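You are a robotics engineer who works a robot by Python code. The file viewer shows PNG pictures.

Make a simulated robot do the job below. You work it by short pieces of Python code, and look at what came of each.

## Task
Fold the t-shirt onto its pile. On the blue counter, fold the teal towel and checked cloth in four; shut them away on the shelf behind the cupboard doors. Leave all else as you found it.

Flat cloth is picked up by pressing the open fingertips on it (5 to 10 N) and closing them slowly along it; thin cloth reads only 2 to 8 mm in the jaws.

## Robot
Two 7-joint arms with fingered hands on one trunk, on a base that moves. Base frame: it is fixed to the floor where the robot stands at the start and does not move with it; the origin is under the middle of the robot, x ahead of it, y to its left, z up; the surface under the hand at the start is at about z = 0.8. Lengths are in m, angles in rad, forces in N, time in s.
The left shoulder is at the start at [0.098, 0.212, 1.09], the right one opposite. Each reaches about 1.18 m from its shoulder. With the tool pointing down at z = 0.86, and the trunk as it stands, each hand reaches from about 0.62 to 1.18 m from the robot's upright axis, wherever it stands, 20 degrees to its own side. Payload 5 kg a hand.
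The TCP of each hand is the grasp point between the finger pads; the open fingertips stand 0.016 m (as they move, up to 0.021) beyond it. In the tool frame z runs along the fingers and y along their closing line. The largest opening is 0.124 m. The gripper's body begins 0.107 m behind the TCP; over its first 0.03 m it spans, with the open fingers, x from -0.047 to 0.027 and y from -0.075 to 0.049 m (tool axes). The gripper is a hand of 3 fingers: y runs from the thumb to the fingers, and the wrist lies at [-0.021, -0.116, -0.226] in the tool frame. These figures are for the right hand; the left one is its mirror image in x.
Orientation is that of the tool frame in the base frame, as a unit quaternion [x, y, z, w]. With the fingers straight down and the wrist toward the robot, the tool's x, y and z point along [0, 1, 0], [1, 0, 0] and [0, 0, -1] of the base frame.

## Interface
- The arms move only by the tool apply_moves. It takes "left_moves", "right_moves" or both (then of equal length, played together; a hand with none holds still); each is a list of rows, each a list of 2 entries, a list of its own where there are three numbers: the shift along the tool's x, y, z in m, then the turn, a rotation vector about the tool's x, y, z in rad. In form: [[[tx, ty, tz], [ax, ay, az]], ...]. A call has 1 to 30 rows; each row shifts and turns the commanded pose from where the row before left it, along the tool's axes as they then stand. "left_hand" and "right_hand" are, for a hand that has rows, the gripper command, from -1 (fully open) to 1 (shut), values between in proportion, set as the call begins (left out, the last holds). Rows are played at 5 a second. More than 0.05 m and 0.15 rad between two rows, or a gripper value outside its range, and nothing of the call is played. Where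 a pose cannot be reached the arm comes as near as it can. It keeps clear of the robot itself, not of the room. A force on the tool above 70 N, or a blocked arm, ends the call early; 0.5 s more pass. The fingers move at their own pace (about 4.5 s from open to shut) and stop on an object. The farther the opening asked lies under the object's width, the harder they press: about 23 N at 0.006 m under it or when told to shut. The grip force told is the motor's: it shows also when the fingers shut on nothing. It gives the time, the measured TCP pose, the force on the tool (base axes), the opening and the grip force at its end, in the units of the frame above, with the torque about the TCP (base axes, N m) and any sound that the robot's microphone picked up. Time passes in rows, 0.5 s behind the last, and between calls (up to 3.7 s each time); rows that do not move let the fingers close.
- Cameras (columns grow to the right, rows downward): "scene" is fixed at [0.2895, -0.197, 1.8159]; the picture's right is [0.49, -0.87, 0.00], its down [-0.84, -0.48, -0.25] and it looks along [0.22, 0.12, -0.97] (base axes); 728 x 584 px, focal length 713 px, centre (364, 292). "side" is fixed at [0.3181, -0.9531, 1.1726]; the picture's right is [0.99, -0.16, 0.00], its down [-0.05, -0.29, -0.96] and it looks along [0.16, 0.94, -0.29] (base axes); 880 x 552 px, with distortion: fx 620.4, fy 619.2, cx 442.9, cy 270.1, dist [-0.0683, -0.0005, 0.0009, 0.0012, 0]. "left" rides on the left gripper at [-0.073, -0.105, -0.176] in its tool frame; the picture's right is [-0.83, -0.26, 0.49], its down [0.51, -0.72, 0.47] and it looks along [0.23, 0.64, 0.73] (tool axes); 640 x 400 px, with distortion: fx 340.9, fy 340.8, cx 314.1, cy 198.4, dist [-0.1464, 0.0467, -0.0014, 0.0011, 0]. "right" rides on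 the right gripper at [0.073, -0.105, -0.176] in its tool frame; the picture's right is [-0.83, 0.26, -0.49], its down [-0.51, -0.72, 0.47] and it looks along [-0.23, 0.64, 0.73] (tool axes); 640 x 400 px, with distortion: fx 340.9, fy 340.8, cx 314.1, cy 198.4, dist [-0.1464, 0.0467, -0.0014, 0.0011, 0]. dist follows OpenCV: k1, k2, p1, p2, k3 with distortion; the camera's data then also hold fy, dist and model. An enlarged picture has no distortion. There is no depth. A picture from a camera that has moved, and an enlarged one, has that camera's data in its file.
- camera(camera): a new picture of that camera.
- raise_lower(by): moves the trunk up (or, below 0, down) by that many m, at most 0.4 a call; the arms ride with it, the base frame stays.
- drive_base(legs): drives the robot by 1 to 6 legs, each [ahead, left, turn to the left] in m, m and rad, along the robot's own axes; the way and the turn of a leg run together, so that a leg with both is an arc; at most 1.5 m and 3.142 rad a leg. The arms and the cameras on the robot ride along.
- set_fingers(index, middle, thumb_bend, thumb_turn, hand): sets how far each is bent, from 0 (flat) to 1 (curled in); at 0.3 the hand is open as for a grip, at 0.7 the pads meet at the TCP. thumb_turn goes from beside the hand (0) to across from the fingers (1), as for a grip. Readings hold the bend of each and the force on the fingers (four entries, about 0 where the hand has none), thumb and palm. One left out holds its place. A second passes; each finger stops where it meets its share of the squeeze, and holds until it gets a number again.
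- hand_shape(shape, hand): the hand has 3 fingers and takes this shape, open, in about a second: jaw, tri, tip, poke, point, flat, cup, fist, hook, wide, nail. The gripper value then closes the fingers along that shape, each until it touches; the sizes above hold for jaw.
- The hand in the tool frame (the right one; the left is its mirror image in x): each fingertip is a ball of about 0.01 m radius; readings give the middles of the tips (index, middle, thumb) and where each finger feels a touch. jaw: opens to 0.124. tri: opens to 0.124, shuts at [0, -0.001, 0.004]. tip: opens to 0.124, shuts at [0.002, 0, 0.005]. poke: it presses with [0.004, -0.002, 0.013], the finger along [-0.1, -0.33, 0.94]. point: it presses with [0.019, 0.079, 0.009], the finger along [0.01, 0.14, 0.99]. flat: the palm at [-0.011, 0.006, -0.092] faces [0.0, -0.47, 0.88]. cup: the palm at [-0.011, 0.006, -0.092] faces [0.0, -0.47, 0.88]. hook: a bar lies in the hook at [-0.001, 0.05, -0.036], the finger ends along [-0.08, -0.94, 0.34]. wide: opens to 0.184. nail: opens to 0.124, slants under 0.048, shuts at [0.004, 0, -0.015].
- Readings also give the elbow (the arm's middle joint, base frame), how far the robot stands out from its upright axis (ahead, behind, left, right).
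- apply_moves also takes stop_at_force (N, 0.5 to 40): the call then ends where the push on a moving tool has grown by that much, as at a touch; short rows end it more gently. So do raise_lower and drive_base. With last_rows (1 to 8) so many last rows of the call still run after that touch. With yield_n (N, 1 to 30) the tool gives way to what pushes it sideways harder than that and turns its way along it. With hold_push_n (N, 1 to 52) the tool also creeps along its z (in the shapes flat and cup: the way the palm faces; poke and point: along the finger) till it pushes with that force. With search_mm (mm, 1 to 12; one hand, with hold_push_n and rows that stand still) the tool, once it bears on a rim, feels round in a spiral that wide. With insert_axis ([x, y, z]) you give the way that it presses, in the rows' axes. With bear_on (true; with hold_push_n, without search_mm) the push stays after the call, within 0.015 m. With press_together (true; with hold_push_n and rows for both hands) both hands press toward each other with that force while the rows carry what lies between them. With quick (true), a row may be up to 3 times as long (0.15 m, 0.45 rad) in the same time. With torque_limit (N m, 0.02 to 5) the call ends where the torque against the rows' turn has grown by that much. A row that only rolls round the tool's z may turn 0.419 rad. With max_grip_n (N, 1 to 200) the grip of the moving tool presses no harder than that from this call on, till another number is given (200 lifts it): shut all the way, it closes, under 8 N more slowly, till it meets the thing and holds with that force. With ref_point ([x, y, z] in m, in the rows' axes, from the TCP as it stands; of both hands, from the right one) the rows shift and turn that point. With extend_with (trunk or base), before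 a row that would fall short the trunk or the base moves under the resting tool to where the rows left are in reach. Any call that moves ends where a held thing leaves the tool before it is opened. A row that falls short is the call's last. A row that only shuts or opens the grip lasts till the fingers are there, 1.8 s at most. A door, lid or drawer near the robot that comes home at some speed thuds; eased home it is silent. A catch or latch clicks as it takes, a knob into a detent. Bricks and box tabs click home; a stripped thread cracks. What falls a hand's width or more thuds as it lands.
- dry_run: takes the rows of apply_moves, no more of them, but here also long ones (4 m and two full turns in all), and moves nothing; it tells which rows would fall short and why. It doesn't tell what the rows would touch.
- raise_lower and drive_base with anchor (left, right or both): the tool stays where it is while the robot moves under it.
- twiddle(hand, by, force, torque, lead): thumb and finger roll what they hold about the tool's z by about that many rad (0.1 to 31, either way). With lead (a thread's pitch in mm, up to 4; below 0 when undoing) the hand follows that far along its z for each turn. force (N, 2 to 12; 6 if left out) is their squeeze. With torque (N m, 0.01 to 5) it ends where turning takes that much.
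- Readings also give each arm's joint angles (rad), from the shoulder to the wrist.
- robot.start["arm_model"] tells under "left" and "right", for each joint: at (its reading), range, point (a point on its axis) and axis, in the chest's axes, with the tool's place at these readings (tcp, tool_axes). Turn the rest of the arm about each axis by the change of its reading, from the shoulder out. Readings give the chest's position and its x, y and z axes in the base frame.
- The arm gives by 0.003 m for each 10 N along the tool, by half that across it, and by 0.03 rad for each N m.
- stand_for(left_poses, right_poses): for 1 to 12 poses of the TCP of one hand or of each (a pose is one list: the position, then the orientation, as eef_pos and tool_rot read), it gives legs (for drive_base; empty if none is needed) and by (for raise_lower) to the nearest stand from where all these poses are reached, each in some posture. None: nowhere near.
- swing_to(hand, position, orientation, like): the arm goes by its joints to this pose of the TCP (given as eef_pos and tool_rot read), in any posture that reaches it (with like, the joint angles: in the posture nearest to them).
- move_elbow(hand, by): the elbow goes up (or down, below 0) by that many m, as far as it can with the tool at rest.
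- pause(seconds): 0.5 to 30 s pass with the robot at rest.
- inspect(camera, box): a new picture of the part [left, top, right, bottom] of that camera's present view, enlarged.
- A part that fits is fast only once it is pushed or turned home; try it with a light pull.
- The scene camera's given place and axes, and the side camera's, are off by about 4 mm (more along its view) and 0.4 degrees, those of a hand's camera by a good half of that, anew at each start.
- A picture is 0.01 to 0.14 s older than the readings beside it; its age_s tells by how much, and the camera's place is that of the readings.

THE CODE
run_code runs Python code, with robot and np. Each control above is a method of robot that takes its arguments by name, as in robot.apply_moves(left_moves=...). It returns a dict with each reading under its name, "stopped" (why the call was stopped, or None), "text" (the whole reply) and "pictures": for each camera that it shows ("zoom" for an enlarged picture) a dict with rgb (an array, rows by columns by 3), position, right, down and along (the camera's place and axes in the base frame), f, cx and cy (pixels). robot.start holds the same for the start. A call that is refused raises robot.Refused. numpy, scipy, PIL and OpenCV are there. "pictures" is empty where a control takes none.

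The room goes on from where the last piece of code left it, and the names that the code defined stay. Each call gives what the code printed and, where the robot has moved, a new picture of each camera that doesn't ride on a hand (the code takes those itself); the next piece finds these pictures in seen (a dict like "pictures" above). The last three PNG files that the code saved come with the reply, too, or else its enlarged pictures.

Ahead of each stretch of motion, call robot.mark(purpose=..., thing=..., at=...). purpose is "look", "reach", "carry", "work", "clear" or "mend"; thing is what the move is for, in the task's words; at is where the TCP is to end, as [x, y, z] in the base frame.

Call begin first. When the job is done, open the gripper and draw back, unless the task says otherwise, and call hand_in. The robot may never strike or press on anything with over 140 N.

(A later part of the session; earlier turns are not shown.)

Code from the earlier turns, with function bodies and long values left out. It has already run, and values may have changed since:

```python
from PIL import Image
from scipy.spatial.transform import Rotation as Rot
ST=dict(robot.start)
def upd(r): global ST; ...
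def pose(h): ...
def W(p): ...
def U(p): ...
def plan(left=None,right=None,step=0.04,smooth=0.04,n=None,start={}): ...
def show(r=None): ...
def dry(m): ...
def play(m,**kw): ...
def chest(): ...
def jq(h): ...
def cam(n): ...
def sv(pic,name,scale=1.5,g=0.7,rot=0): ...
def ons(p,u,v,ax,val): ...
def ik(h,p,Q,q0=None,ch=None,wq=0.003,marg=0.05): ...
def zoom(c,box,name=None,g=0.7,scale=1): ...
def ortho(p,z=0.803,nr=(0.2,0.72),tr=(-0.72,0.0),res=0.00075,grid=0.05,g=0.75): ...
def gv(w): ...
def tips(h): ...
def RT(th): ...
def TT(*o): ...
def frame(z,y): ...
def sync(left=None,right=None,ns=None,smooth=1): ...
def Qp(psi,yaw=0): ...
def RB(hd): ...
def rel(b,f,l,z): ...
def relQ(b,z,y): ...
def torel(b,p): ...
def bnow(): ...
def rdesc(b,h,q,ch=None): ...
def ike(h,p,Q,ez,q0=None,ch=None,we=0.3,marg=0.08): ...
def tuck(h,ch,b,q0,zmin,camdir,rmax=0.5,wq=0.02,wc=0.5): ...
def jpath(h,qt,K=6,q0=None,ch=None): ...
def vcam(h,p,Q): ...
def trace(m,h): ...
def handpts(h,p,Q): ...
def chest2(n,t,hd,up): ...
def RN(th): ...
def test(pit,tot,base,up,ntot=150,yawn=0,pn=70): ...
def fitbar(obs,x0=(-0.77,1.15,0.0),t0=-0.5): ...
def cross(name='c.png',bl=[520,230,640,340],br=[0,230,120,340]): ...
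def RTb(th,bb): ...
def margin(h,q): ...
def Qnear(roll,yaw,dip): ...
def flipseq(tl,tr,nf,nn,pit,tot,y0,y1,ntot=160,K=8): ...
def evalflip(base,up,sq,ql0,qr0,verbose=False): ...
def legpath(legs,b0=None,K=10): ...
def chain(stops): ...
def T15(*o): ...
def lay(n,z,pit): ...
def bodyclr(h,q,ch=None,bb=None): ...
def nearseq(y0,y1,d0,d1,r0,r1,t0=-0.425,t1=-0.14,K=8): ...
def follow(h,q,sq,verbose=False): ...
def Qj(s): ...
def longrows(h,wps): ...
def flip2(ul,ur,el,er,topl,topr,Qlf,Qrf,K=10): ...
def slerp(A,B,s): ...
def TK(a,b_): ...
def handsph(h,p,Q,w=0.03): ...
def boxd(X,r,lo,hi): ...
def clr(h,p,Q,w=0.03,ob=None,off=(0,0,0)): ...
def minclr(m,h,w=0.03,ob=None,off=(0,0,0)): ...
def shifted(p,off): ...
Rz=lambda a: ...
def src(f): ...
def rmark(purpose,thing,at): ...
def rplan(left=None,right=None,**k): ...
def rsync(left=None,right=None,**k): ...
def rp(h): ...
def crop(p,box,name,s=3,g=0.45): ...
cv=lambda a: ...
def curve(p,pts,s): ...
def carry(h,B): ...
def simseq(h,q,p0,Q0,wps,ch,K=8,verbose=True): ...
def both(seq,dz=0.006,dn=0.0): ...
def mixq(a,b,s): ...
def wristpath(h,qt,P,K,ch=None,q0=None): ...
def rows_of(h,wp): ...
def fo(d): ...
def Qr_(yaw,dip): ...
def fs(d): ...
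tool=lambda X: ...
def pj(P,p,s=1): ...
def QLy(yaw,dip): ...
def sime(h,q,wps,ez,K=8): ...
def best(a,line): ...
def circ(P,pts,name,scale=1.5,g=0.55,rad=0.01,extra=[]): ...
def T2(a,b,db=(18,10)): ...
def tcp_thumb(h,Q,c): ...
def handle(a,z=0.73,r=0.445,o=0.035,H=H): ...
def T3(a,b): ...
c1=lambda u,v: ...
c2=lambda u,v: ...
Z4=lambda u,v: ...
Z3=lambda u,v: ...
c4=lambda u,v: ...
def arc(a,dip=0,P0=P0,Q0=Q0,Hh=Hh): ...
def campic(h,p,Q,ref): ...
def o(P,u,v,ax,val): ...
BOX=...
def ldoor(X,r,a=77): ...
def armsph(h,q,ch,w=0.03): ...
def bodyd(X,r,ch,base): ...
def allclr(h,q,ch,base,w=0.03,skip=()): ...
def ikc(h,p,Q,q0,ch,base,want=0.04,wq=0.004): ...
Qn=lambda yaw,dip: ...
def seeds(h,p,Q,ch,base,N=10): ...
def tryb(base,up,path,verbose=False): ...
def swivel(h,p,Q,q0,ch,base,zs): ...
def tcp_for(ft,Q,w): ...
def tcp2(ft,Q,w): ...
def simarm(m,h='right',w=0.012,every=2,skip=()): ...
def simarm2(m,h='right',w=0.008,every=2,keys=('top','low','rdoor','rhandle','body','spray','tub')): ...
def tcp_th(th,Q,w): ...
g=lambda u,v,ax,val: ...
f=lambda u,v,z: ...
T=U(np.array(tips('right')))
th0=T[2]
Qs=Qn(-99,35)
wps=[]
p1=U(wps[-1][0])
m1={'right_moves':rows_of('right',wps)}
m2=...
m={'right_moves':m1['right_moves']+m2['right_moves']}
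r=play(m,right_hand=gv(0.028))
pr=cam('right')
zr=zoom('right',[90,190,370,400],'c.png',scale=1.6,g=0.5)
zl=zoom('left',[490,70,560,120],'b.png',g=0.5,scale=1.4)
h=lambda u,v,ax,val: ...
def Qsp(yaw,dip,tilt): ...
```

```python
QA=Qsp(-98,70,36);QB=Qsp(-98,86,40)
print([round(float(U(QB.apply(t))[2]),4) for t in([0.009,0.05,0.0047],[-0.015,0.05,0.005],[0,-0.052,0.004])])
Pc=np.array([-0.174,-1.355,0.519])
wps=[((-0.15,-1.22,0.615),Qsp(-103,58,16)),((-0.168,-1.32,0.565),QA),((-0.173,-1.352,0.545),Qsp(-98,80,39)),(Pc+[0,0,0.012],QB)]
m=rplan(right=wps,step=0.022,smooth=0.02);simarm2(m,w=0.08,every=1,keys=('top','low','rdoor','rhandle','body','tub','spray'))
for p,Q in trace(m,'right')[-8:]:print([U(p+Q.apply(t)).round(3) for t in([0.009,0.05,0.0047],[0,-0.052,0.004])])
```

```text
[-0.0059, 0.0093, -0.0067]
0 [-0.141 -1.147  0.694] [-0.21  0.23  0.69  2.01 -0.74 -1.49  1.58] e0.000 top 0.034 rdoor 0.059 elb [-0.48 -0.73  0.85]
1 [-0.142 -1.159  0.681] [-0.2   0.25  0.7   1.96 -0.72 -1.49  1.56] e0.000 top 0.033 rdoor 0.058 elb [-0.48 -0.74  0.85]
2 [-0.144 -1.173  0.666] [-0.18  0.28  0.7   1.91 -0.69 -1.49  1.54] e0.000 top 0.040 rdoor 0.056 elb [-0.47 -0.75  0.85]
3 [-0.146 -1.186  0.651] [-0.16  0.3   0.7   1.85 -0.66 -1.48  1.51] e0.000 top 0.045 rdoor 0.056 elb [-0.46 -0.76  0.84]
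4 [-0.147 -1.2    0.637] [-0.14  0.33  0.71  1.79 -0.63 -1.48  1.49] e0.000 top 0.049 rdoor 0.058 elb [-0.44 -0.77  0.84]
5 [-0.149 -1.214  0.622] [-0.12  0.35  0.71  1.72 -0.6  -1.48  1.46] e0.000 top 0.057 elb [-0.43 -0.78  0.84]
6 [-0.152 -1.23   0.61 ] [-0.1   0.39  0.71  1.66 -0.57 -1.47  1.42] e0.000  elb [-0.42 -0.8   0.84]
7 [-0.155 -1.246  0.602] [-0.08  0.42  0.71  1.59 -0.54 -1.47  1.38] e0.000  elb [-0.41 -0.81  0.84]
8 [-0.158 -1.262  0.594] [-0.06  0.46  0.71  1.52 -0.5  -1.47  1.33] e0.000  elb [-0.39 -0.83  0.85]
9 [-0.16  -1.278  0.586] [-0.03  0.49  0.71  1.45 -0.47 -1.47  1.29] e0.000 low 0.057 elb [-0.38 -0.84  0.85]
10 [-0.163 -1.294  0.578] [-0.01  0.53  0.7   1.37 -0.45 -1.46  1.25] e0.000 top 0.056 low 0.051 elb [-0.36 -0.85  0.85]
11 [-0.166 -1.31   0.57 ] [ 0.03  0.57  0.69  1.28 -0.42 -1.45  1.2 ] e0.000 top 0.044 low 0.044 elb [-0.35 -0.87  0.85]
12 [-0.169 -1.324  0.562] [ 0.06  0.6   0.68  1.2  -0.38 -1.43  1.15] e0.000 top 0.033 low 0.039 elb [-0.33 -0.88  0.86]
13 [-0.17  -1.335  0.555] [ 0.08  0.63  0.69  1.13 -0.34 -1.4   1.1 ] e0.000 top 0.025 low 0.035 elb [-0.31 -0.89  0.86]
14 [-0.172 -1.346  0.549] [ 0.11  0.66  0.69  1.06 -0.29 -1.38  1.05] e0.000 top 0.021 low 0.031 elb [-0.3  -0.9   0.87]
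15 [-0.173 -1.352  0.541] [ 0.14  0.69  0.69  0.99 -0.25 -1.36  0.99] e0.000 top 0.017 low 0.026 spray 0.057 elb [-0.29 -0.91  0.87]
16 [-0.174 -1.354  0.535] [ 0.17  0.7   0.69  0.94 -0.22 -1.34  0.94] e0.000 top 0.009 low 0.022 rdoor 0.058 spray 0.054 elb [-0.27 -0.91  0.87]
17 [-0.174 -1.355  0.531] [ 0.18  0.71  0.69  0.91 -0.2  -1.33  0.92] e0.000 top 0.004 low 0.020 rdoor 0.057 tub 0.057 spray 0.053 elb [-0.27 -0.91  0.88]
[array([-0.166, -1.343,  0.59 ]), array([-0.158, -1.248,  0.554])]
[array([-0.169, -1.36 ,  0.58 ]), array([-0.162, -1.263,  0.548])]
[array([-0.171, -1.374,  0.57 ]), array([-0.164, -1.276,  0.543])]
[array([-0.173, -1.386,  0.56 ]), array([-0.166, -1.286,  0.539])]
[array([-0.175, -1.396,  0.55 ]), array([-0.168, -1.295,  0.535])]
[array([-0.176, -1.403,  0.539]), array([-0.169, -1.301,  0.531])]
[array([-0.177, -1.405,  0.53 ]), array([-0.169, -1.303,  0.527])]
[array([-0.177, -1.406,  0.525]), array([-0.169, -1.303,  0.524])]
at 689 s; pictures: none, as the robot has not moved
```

```python
q=np.array([0.18,0.71,0.69,0.91,-0.2,-1.33,0.92])
for up in(None,0.07,0.03):
    ch=chest() if up is None else chest2(*bnow(),up)
    out=[]
    for ez in(0.72,0.76,0.8,0.84,0.87):
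        qq,e=ike('right',W(Pc+[0,0,0.008]),QB,ez,q,ch,we=0.5,marg=0.05);D,a,A,pts=allclr('right',qq,ch,bnow(),0.1)
        out.append('%s top%.3f rd%.3f body%.2f%s'%(U(pts[3]).round(2),D['top'].min(),min(D['rdoor'].min(),D['rhandle'].min()),D['body'].min(),'' if np.linalg.norm(a-W(Pc+[0,0,0.008]))<0.002 else '!'))
    print(up,out)
```

```text
None ['[-0.14 -0.83  0.81] top0.027 rd0.096 body0.22!', '[-0.14 -0.83  0.81] top0.027 rd0.097 body0.22', '[-0.15 -0.83  0.81] top0.027 rd0.098 body0.22', '[-0.23 -0.88  0.84] top0.021 rd0.078 body0.22', '[-0.26 -0.91  0.87] top0.008 rd0.061 body0.24']
0.07 ['[-0.14 -0.82  0.75] top0.027 rd0.098 body0.21', '[-0.19 -0.84  0.76] top0.027 rd0.098 body0.20', '[-0.26 -0.88  0.8 ] top0.026 rd0.067 body0.22', '[-0.29 -0.92  0.84] top0.010 rd0.048 body0.25', '[-0.3  -0.94  0.87] top-0.000 rd0.039 body0.27']
0.03 ['[-0.2  -0.84  0.72] top0.027 rd0.098 body0.20', '[-0.27 -0.88  0.76] top0.027 rd0.065 body0.22', '[-0.31 -0.91  0.8 ] top0.019 rd0.046 body0.25', '[-0.32 -0.94  0.84] top0.004 rd0.033 body0.27', '[-0.33 -0.96  0.87] top-0.006 rd0.026 body0.28']
at 689 s; pictures: none, as the robot has not moved
```

```python
wps=[((-0.15,-1.22,0.615),Qsp(-103,58,16)),((-0.168,-1.32,0.567),QA),((-0.172,-1.345,0.552),Qsp(-98,77,38))]
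m=rplan(right=wps,step=0.028,smooth=0.02);print(len(m['right_moves']))
rmark('mend','teal towel',Pc)
r=play(m,right_hand=gv(0.082));show(r);print(jq('right').round(2))
D=allclr('right',jq('right'),chest(),bnow(),0.08)[0];print({k:round(float(v.min()),3) for k,v in D.items() if v.min()<0.08},U(np.array(tips('right'))).round(3))
pr=cam('right');sv(pr,'a.png',1.5,0.5);zl=zoom('left',[470,20,580,120],'b.png',g=0.5,scale=1.4)
```

```text
13
stopped: None | clock 692.0 | sound []
left room [0.0638 0.1682 0.7655] z-ax [ 0.22 -0.6  -0.77] y-ax [ 0.26 -0.72  0.64] F [-1.1  0.5 -2. ] w 0.0252 gf 0.0 elb [-0.27  0.32  1.21]
right room [-0.172  -1.3455  0.5524] z-ax [-0.63 -0.09 -0.77] y-ax [-0.13 -0.97  0.22] F [4.2 2.  0.6] w 0.0804 gf 0.1 elb [-0.3  -0.9   0.87]
base room [-0.3066 -0.3718] 5.1 chest [-0.2496 -0.3677  1.2236] out [0.45, 0.27, 0.81, 1.06]
[ 0.1   0.66  0.69  1.08 -0.3  -1.38  1.07]
{'top': 0.02, 'items': 0.048, 'low': 0.034, 'rdoor': 0.065, 'rhandle': 0.067, 'tub': 0.078, 'spray': 0.065} [[-0.176 -1.398  0.555]
 [-0.195 -1.39   0.569]
 [-0.167 -1.295  0.538]]
at 692 s; pictures: scene, side, a.png, b.png
```

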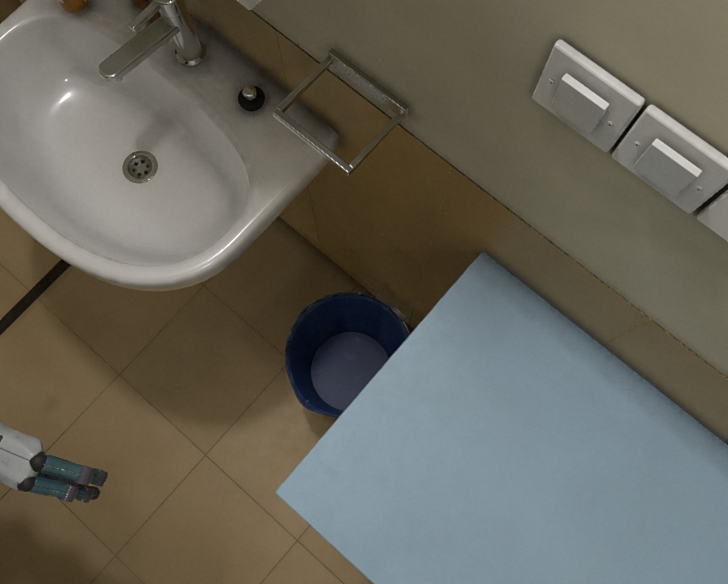

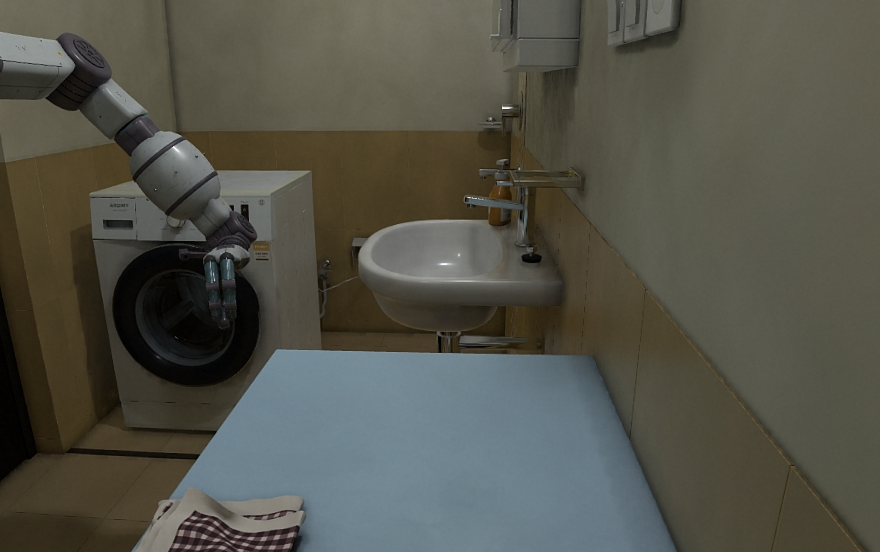

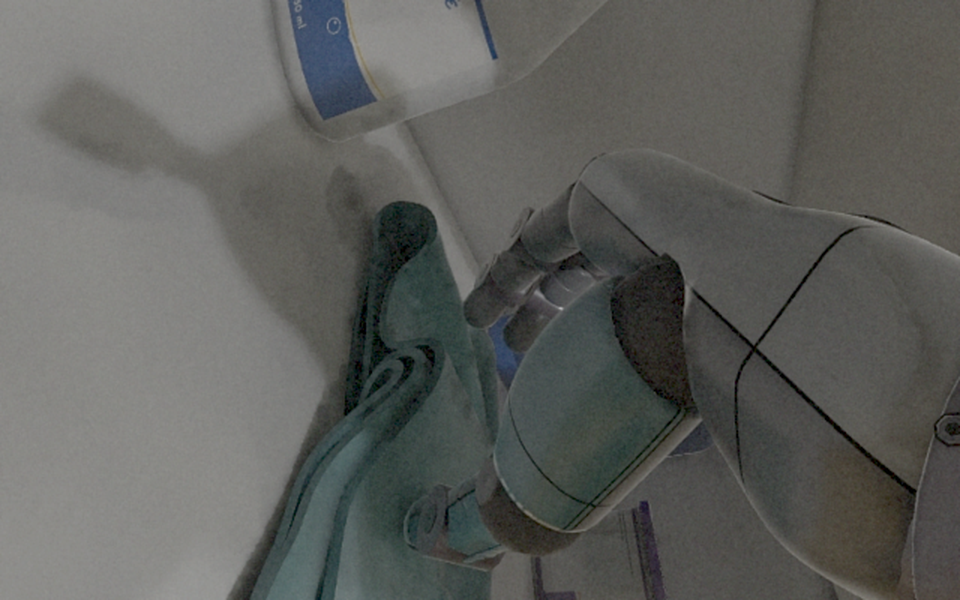

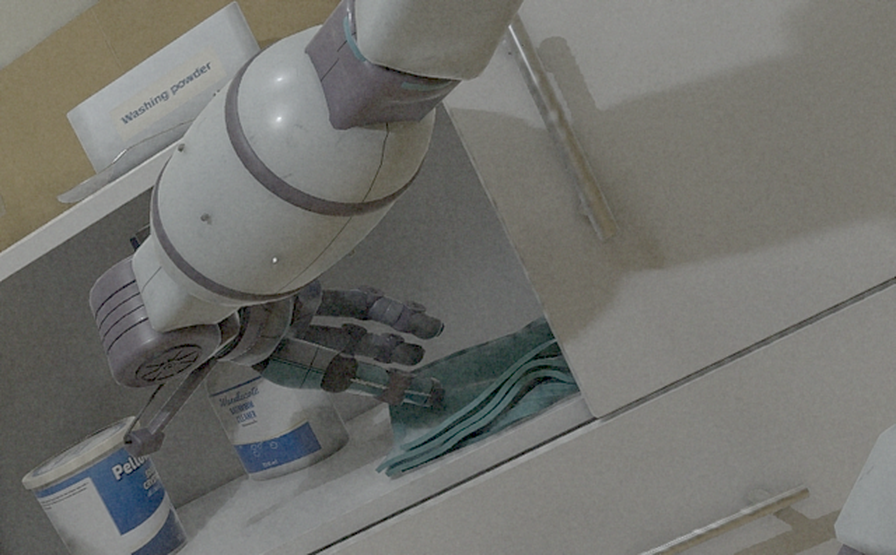

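```python
zp=zoom('right',[180,110,340,330],'c.png',scale=2.2,g=0.38)
print(U(zp['position']).round(3),zp['rgb'].shape)
g=lambda u,v,ax,val:ons(pr,u/1.5,v/1.5,ax,val).round(3)
for nm,uv in dict(tip=(403,202),crest=(420,340),valley=(385,345),under=(348,412),far_floor=(375,235)).items():print(nm,g(*uv,0,-0.155))
```

```text
[ 0.008 -1.246  0.619] (397, 640, 3)
tip [-0.155 -1.468  0.516]
crest [-0.155 -1.37   0.534]
valley [-0.155 -1.371  0.516]
under [-0.155 -1.341  0.502]
far_floor [-0.155 -1.447  0.501]
at 692 s; pictures: c.png
```

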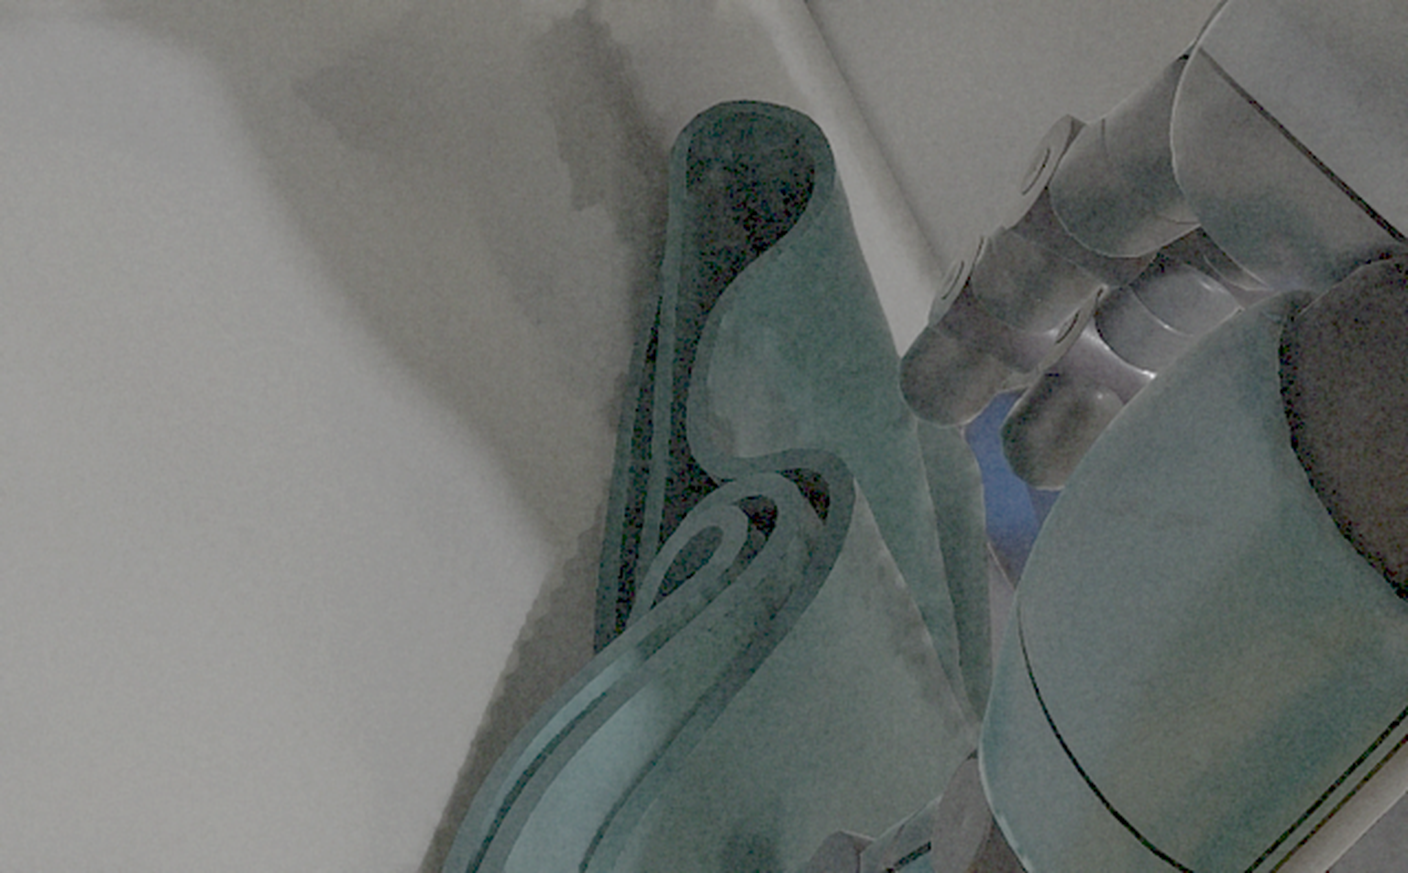

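```python
rmark('mend','teal towel',Pc)
r=upd(robot.move_elbow(hand='right',by=-0.04));print(U(np.array(ST['right_elbow'])).round(3),jq('right').round(2),r['stopped'])
QB=Qsp(-98,86,40);Pc=np.array([-0.173,-1.352,0.519])
m=rplan(right=[(Pc+[0,0,0.017],Qsp(-98,85,40))],n=4);simarm2(m,w=0.08,every=2,keys=('top','low','rdoor','rhandle','body','tub','spray'))
r=play(m);F0=U(ST['right_ft_force']);print(F0)
m=rplan(right=[(Pc+[0,0,-0.008],QB)],n=8)
r=play(m,stop_at_force=3);show(r);print(U(np.array(tips('right'))).round(4),U(ST['right_ft_force'])-F0)
D=allclr('right',jq('right'),chest(),bnow(),0.08)[0];print({k:round(float(v.min()),3) for k,v in D.items() if v.min()<0.08})
zp=zoom('right',[170,110,390,400],'c.png',scale=1.8,g=0.38)
```

```text
[-0.278 -0.861  0.833] [ 0.22  0.56  0.86  1.08 -0.51 -1.32  0.93] None
1 [-0.172 -1.349  0.544] [ 0.24  0.59  0.87  1.02 -0.46 -1.32  0.87] e0.000 top 0.019 low 0.029 spray 0.060 elb [-0.27 -0.87  0.84]
3 [-0.173 -1.352  0.536] [ 0.27  0.62  0.87  0.94 -0.42 -1.31  0.81] e0.000 top 0.017 low 0.024 spray 0.055 elb [-0.25 -0.88  0.85]
[3.9195 1.3028 0.9   ]
stopped: stopped in row 7 (right hand): the force on the tool changed by as much as was asked; the commanded pose now lies on the row's line, as far along as the tool got | clock 696.0 | sound []
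left room [0.0636 0.1683 0.7653] z-ax [ 0.22 -0.6  -0.77] y-ax [ 0.26 -0.72  0.64] F [-1.1  0.6 -2.1] w 0.0252 gf 0.1 elb [-0.27  0.32  1.21]
right room [-0.1727 -1.3519  0.5208] z-ax [-0.65  0.03 -0.76] y-ax [-0.14 -0.99  0.07] F [3.7 0.8 4.5] w 0.0848 gf 0.0 elb [-0.24 -0.88  0.85]
base room [-0.3067 -0.3718] 5.1 chest [-0.2497 -0.3672  1.2236] out [0.45, 0.27, 0.81, 1.08]
[[-0.1773 -1.4031  0.5156]
 [-0.1955 -1.3987  0.5311]
 [-0.169  -1.3007  0.5145]] [-0.1949 -0.5495  3.6   ]
{'top': 0.022, 'items': 0.056, 'low': 0.01, 'rdoor': 0.076, 'tub': 0.06, 'spray': 0.054}
at 696 s; pictures: scene, side, c.png
```

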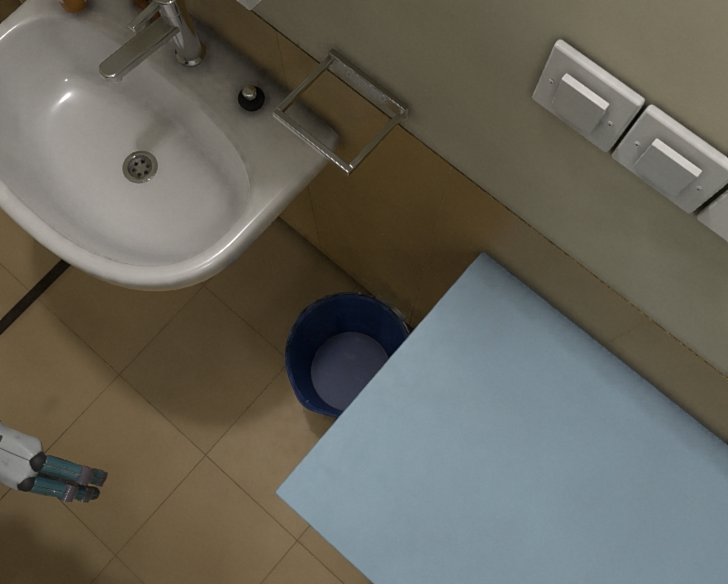

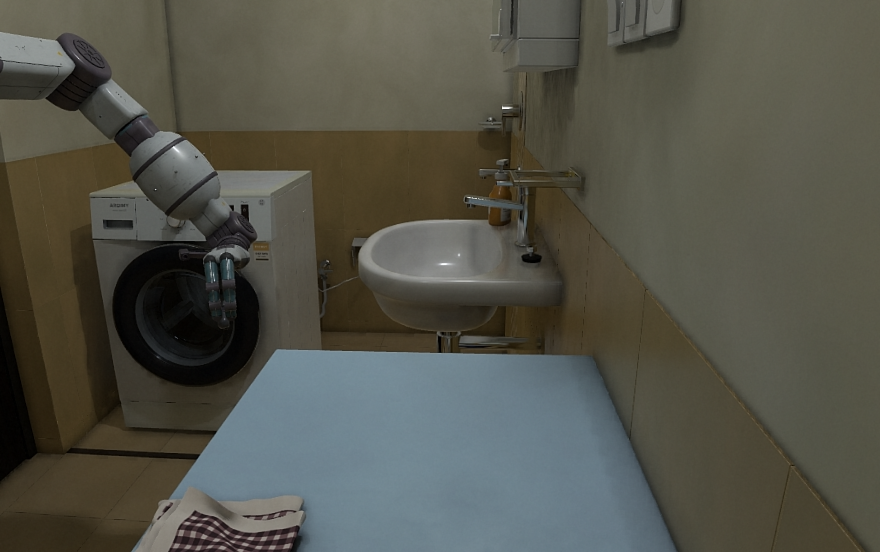

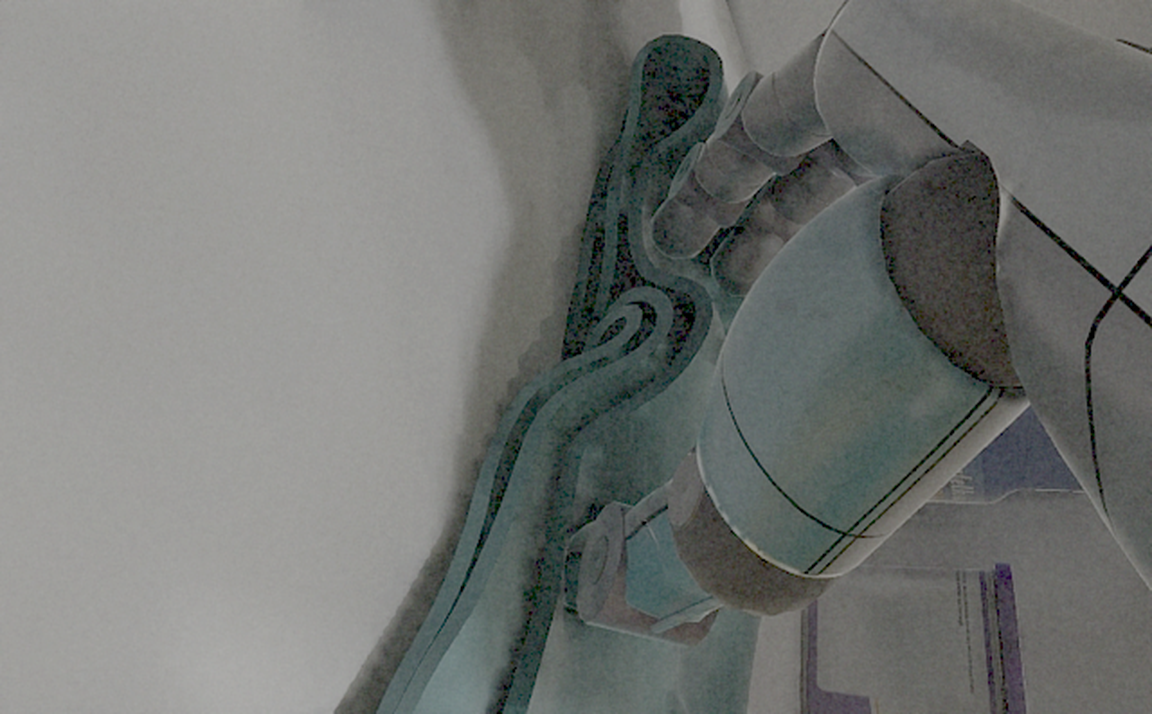

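```python
p=rp('right');Q=pose('right')[1]
m=rsync(right=[(p+[-0.001,-0.010,-0.002],Q),(p+[-0.001,-0.010,-0.002],Q)],ns=[7,2],smooth=0);simarm2(m,w=0.12,every=9,keys=('top','low','rdoor','rhandle','body','tub','spray'))
rmark('mend','teal towel',p+[-0.001,-0.010,-0.002])
r=play(m,right_hand=-1);show(r);print(U(np.array(tips('right'))).round(4),U(ST['right_ft_force'])-F0)
zp=zoom('right',[170,90,390,400],'c.png',scale=1.8,g=0.38)
```

```text
8 [-0.174 -1.362  0.519] [ 0.31  0.65  0.85  0.83 -0.42 -1.25  0.82] e0.000 top 0.015 low 0.006 tub 0.051 spray 0.041 elb [-0.23 -0.89  0.85]
stopped: None | clock 698.4 | sound []
left room [0.0635 0.1686 0.7652] z-ax [ 0.22 -0.6  -0.77] y-ax [ 0.26 -0.72  0.64] F [-1.3  0.5 -2.1] w 0.0252 gf 0.1 elb [-0.27  0.32  1.21]
right room [-0.1736 -1.3611  0.5195] z-ax [-0.64  0.04 -0.76] y-ax [-0.15 -0.99  0.07] F [4.  2.2 5.4] w 0.1105 gf 0.1 elb [-0.23 -0.89  0.85]
base room [-0.3066 -0.3718] 5.1 chest [-0.2496 -0.3669  1.2236] out [0.45, 0.27, 0.81, 1.1]
[[-0.1805 -1.4302  0.5151]
 [-0.1992 -1.4289  0.5314]
 [-0.165  -1.2936  0.5134]] [0.1156 0.9416 4.5   ]
at 699 s; pictures: scene, side, c.png
```

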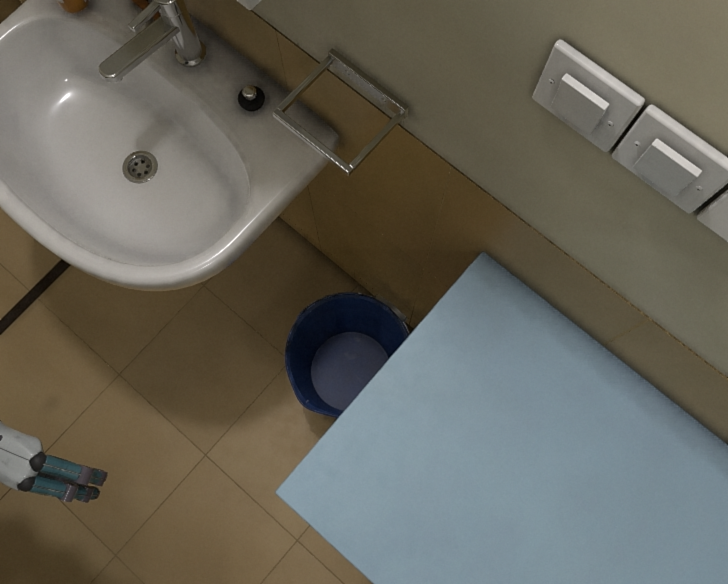

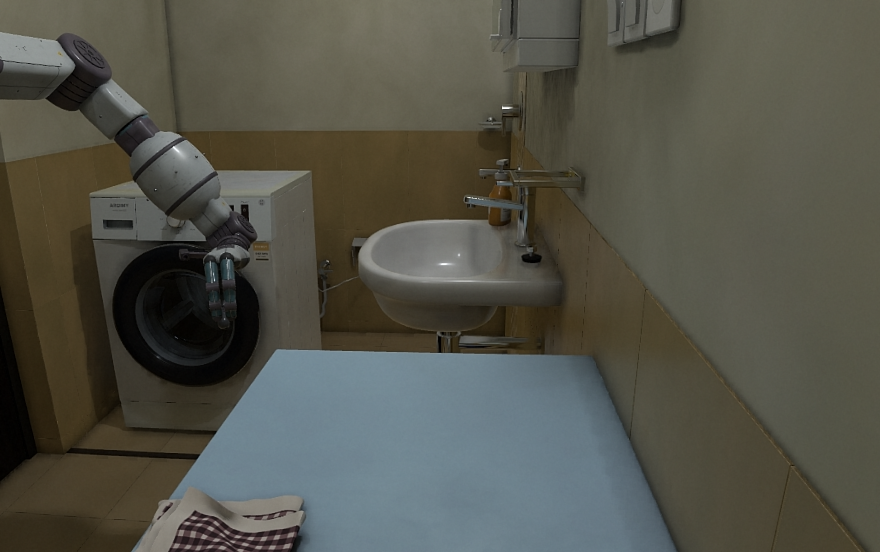

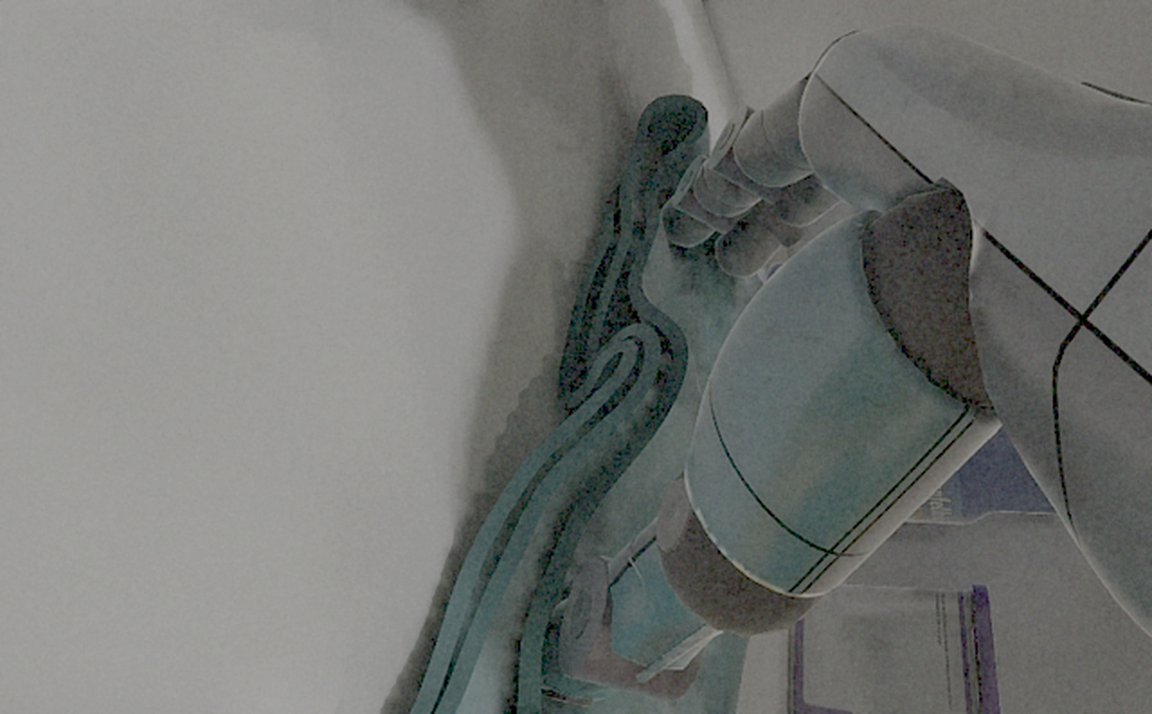

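```python
print([ons(zp,u/1.8,v/1.8,0,-0.155).round(3) for u,v in[(675,97),(645,322),(570,402)]])
p=rp('right');Q=pose('right')[1]
wA=[(p+[0.002,0.008,0.028],Qsp(-98,76,38)),((-0.16,-1.29,0.585),Qsp(-100,62,28)),((-0.13,-1.14,0.69),Qn(-103,48))]
m=rplan(right=wA,step=0.03,smooth=0.015);simarm2(m,w=0.11,every=1,keys=('top','low','rdoor','rhandle','body','tub','spray'))
for pp,QQ in trace(m,'right')[:7]:print([U(pp+QQ.apply(t)).round(3) for t in([0.009,0.066,0.0047],[0,-0.068,0.004])])
```

```text
[array([-0.155, -1.466,  0.514]), array([-0.155, -1.374,  0.519]), array([-0.155, -1.35 ,  0.501])]
0 [-0.173 -1.36   0.525] [ 0.3   0.64  0.85  0.88 -0.44 -1.27  0.84] e0.000 top 0.019 low 0.011 tub 0.054 spray 0.045 elb [-0.24 -0.89  0.85]
1 [-0.172 -1.356  0.536] [ 0.26  0.6   0.85  0.96 -0.48 -1.28  0.9 ] e0.000 top 0.029 low 0.017 spray 0.048 elb [-0.26 -0.88  0.84]
2 [-0.171 -1.35   0.548] [ 0.23  0.57  0.85  1.05 -0.53 -1.3   0.96] e0.000 top 0.027 low 0.025 spray 0.055 elb [-0.27 -0.86  0.83]
3 [-0.168 -1.334  0.559] [ 0.19  0.51  0.86  1.17 -0.57 -1.32  1.02] e0.000 top 0.029 low 0.031 elb [-0.29 -0.84  0.82]
4 [-0.165 -1.317  0.569] [ 0.16  0.46  0.86  1.27 -0.62 -1.34  1.08] e0.000 top 0.042 low 0.037 elb [-0.31 -0.82  0.81]
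5 [-0.162 -1.299  0.58 ] [ 0.13  0.41  0.86  1.36 -0.67 -1.35  1.14] e0.000 low 0.043 elb [-0.33 -0.8   0.81]
6 [-0.158 -1.278  0.593] [ 0.1   0.35  0.86  1.47 -0.71 -1.35  1.19] e0.000 low 0.054 elb [-0.35 -0.78  0.8 ]
7 [-0.153 -1.256  0.608] [ 0.06  0.3   0.86  1.58 -0.73 -1.34  1.23] e0.000 top 0.058 elb [-0.37 -0.76  0.8 ]
8 [-0.149 -1.235  0.624] [ 0.03  0.25  0.85  1.68 -0.75 -1.32  1.26] e0.000 top 0.051 elb [-0.39 -0.74  0.8 ]
9 [-0.145 -1.213  0.639] [-0.    0.2   0.84  1.77 -0.78 -1.3   1.31] e0.000 top 0.043 elb [-0.41 -0.72  0.8 ]
10 [-0.14  -1.191  0.655] [-0.03  0.15  0.83  1.85 -0.81 -1.28  1.36] e0.000 top 0.040 body 0.043 elb [-0.42 -0.69  0.8 ]
11 [-0.136 -1.169  0.67 ] [-0.06  0.11  0.82  1.92 -0.85 -1.26  1.41] e0.000 top 0.032 body 0.027 elb [-0.44 -0.67  0.8 ]
12 [-0.132 -1.15   0.683] [-0.08  0.07  0.8   1.98 -0.89 -1.23  1.46] e0.000 top 0.032 body 0.016 elb [-0.45 -0.66  0.8 ]
13 [-0.13 -1.14  0.69] [-0.09  0.05  0.79  2.01 -0.92 -1.22  1.49] e0.000 top 0.036 body 0.010 elb [-0.46 -0.65  0.81]
[array([-0.179, -1.426,  0.523]), array([-0.166, -1.293,  0.515])]
[array([-0.178, -1.423,  0.538]), array([-0.166, -1.29 ,  0.521])]
[array([-0.176, -1.416,  0.555]), array([-0.164, -1.285,  0.528])]
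[array([-0.173, -1.4  ,  0.571]), array([-0.161, -1.271,  0.534])]
[array([-0.17 , -1.381,  0.586]), array([-0.158, -1.255,  0.54 ])]
[array([-0.167, -1.362,  0.601]), array([-0.154, -1.24 ,  0.547])]
[array([-0.162, -1.34 ,  0.618]), array([-0.149, -1.221,  0.557])]
at 699 s; pictures: none, as the robot has not moved
```

```python
tc=-0.482;Qc=Qn(0,20);wc=0.07
wB=[(p+[0.002,0.006,0.03],Qsp(-98,78,38)),((-0.16,-1.29,0.59),Qsp(-100,62,28)),((-0.11,-1.14,0.70),Qn(-98,42)),((-0.02,-1.04,0.87),Qn(-76,18)),((0.12,-0.88,0.97),Qn(-48,2)),((0.19,-0.68,0.96),Qn(-20,2)),((0.175,-0.53,0.875),Qn(-5,14)),((0.16,tc,0.812),Qc)]
m=rplan(right=wB,step=0.042,smooth=0.04);print(len(m['right_moves']),max(np.linalg.norm(t) for t,a in m['right_moves']),max(np.linalg.norm(a) for t,a in m['right_moves']))
q=simarm2(m,w=0.08,every=2,keys=('top','low','rdoor','rhandle','body','ldoor','counter'))
```

```text
33 0.040093919460860224 0.12028175805894702
1 [-0.171 -1.349  0.549] [ 0.23  0.57  0.87  1.05 -0.5  -1.31  0.92] e0.000 top 0.020 low 0.030 elb [-0.27 -0.86  0.83]
3 [-0.162 -1.304  0.581] [ 0.14  0.42  0.87  1.35 -0.65 -1.35  1.1 ] e0.000 top 0.050 low 0.053 elb [-0.33 -0.81  0.81]
5 [-0.146 -1.248  0.621] [ 0.04  0.27  0.85  1.63 -0.76 -1.31  1.25] e0.000 top 0.050 elb [-0.38 -0.75  0.8 ]
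7 [-0.126 -1.189  0.664] [-0.05  0.15  0.8   1.85 -0.89 -1.24  1.4 ] e0.000 top 0.038 body 0.044 elb [-0.43 -0.69  0.8 ]
9 [-0.103 -1.134  0.713] [-0.13  0.06  0.73  2.01 -1.07 -1.16  1.58] e0.000 top 0.044 body 0.023 elb [-0.47 -0.65  0.82]
11 [-0.07  -1.096  0.775] [-0.19  0.05  0.66  2.13 -1.25 -1.12  1.65] e0.000 body 0.034 elb [-0.49 -0.65  0.83]
13 [-0.037 -1.059  0.838] [-0.25  0.06  0.6   2.22 -1.42 -1.08  1.72] e0.000 body 0.056 elb [-0.51 -0.65  0.85]
15 [ 0.004 -1.012  0.887] [-0.29  0.1   0.53  2.29 -1.57 -1.05  1.79] e0.000  elb [-0.52 -0.67  0.86]
17 [ 0.052 -0.958  0.922] [-0.29  0.15  0.44  2.33 -1.7  -1.03  1.86] e0.000  elb [-0.52 -0.69  0.86]
19 [ 0.1   -0.903  0.956] [-0.27  0.23  0.35  2.36 -1.81 -1.    1.91] e0.000  elb [-0.5  -0.72  0.86]
21 [ 0.136 -0.834  0.968] [-0.26  0.29  0.24  2.38 -1.9  -0.96  1.96] e0.000  elb [-0.49 -0.75  0.86]
23 [ 0.163 -0.758  0.964] [-0.23  0.34  0.11  2.39 -1.98 -0.92  2.01] e0.000  elb [-0.48 -0.76  0.86]
25 [ 0.186 -0.682  0.956] [-0.19  0.39 -0.03  2.39 -2.03 -0.87  2.04] e0.000  elb [-0.45 -0.78  0.85]
27 [ 0.183 -0.611  0.921] [-0.18  0.39 -0.16  2.38 -2.06 -0.81  2.04] e0.000 body 0.058 elb [-0.45 -0.77  0.85]
29 [ 0.176 -0.542  0.88 ] [-0.17  0.37 -0.28  2.35 -2.07 -0.74  2.02] e0.000 body 0.027 counter 0.048 elb [-0.45 -0.76  0.84]
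31 [ 0.163 -0.493  0.826] [-0.16  0.36 -0.37  2.28 -2.09 -0.7   2.03] e0.000 body -0.000 elb [-0.45 -0.76  0.84]
32 [ 0.16  -0.482  0.812] [-0.16  0.36 -0.39  2.27 -2.09 -0.7   2.03] e0.000 body -0.007 counter 0.054 elb [-0.45 -0.76  0.84]
at 699 s; pictures: none, as the robot has not moved
```

```python
wB[-1]=((0.168,tc,0.812),Qc)
m=rplan(right=wB,n=30,smooth=0.035);print(max(np.linalg.norm(t) for t,a in m['right_moves']),max(np.linalg.norm(a) for t,a in m['right_moves']))
print(minclr(m,'right',0.12,{k:BOX[k] for k in('top','low','rdoor','rhandle','counter','tub','spray')}))
for pp,QQ in trace(m,'right')[:4]:print([U(pp+QQ.apply(t)).round(3) for t in([0.009,0.068,0.0047],[0,-0.07,0.004])])
rr=dry(m);assert 'every row is in reach' in rr['text']
rmark('reach','checked cloth',wB[-1][0])
r=play(m);show(r);print(jq('right').round(2))
pr=cam('right');sv(pr,'a.png',1.5,0.55);zl=zoom('left',[490,70,560,120],'b.png',g=0.5,scale=1.4);zl2=zoom('left',[280,90,400,180],'c.png',g=0.55,scale=1.4)
```

```text
0.04433090941107524 0.13299272820765623
{'top': 0.019, 'low': 0.015, 'rdoor': 0.078, 'rhandle': 0.122, 'counter': 0.046, 'tub': 0.081, 'spray': 0.044}
[array([-0.179, -1.427,  0.531]), array([-0.165, -1.29 ,  0.52 ])]
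[array([-0.176, -1.416,  0.558]), array([-0.163, -1.28 ,  0.532])]
[array([-0.171, -1.39 ,  0.584]), array([-0.158, -1.259,  0.542])]
[array([-0.165, -1.36 ,  0.609]), array([-0.152, -1.235,  0.553])]
every row is in reach
right fingertips at the last pose, as now bent (base frame): [[0.092, -0.499, 0.86], [0.091, -0.523, 0.871], [0.044, -0.497, 0.74]]
stopped: None | clock 707.3 | sound []
left room [0.0636 0.1682 0.7655] z-ax [ 0.22 -0.6  -0.77] y-ax [ 0.26 -0.72  0.64] F [-1.6  0.6 -2.1] w 0.0252 gf 0.1 elb [-0.27  0.32  1.21]
right room [ 0.1628 -0.4794  0.8046] z-ax [ 0.94 -0.   -0.34] y-ax [0.34 0.01 0.94] F [0.9 2.  3.7] w 0.1212 gf 0.3 elb [-0.42 -0.79  0.84]
base room [-0.3067 -0.3718] 5.1 chest [-0.2496 -0.3674  1.2233] out [0.5, 0.27, 0.81, 0.5]
[-0.09  0.46 -0.48  2.24 -2.   -0.81  1.96]
at 707 s; pictures: scene, side, a.png, b.png, c.png
```

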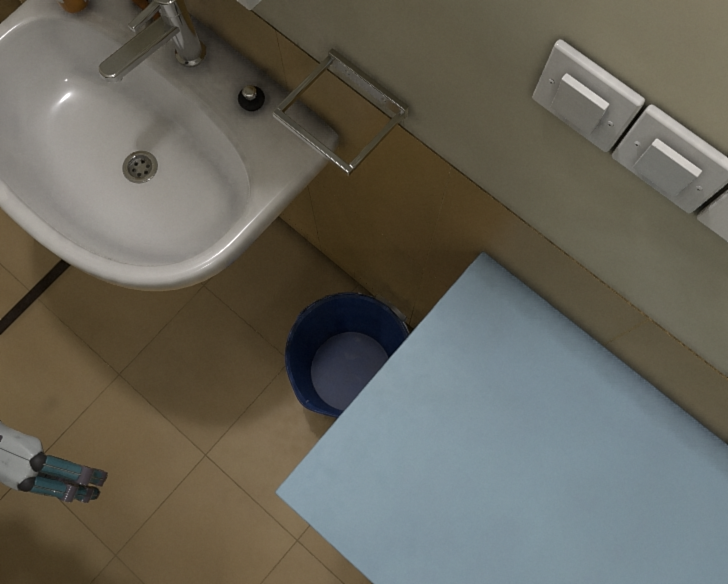

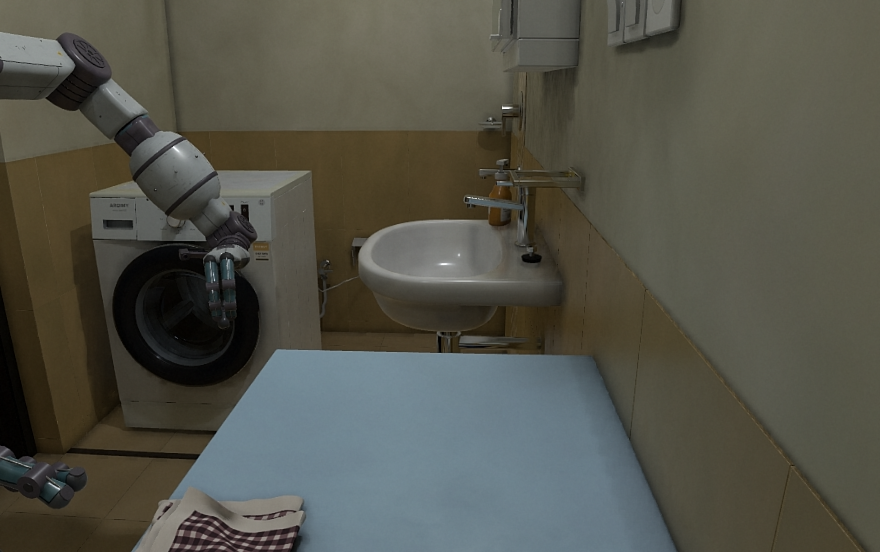

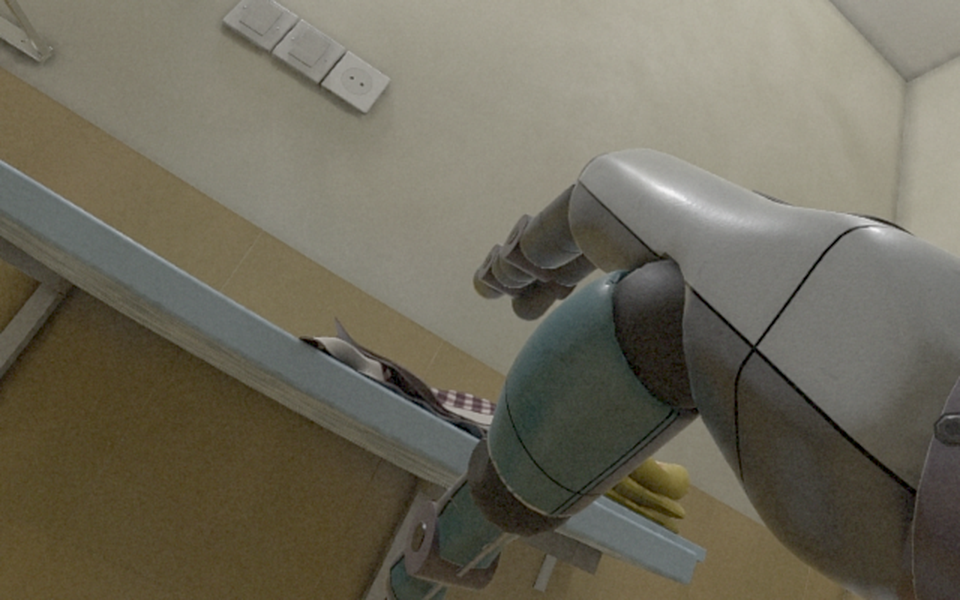

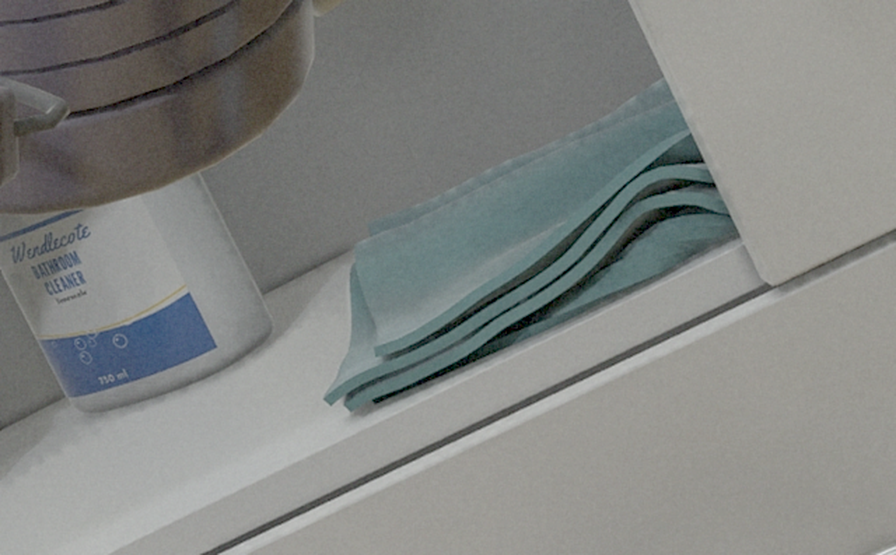

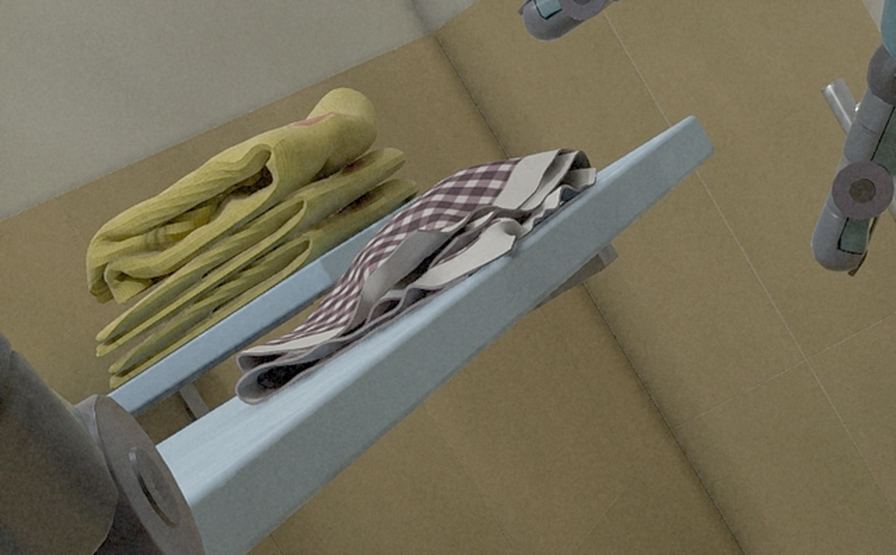

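```python
zr=zoom('right',[190,200,350,310],'a.png',scale=1.6,g=0.5);zl2=zoom('left',[322,104,370,140],'c.png',g=0.55,scale=1.5);zs=zoom('side',[110,460,330,552],'b.png',scale=1.2)
T=U(np.array(tips('right')));print(T.round(4),U(zr['position']).round(3))
g=lambda u,v,ax,val:ons(pr,u/1.5,v/1.5,ax,val).round(4)
print('edge top',g(0,160,0,0.226),g(290,335,0,0.226),g(700,550,0,0.226),'bottom',g(0,207,0,0.226),g(440,468,0,0.226),'right end',g(706,552,0,0.226))
```

```text
[[ 0.1901 -0.4689  0.8685]
 [ 0.1913 -0.495   0.8704]
 [ 0.1394 -0.4804  0.7344]] [-0.039 -0.407  0.764]
edge top [ 0.226  -0.2375  0.8019] [ 0.226  -0.3978  0.8006] [ 0.226  -0.6894  0.8022] bottom [ 0.226  -0.2519  0.7832] [ 0.226  -0.4992  0.7775] right end [ 0.226  -0.6952  0.8027]
at 707 s; pictures: a.png, c.png, b.png
```

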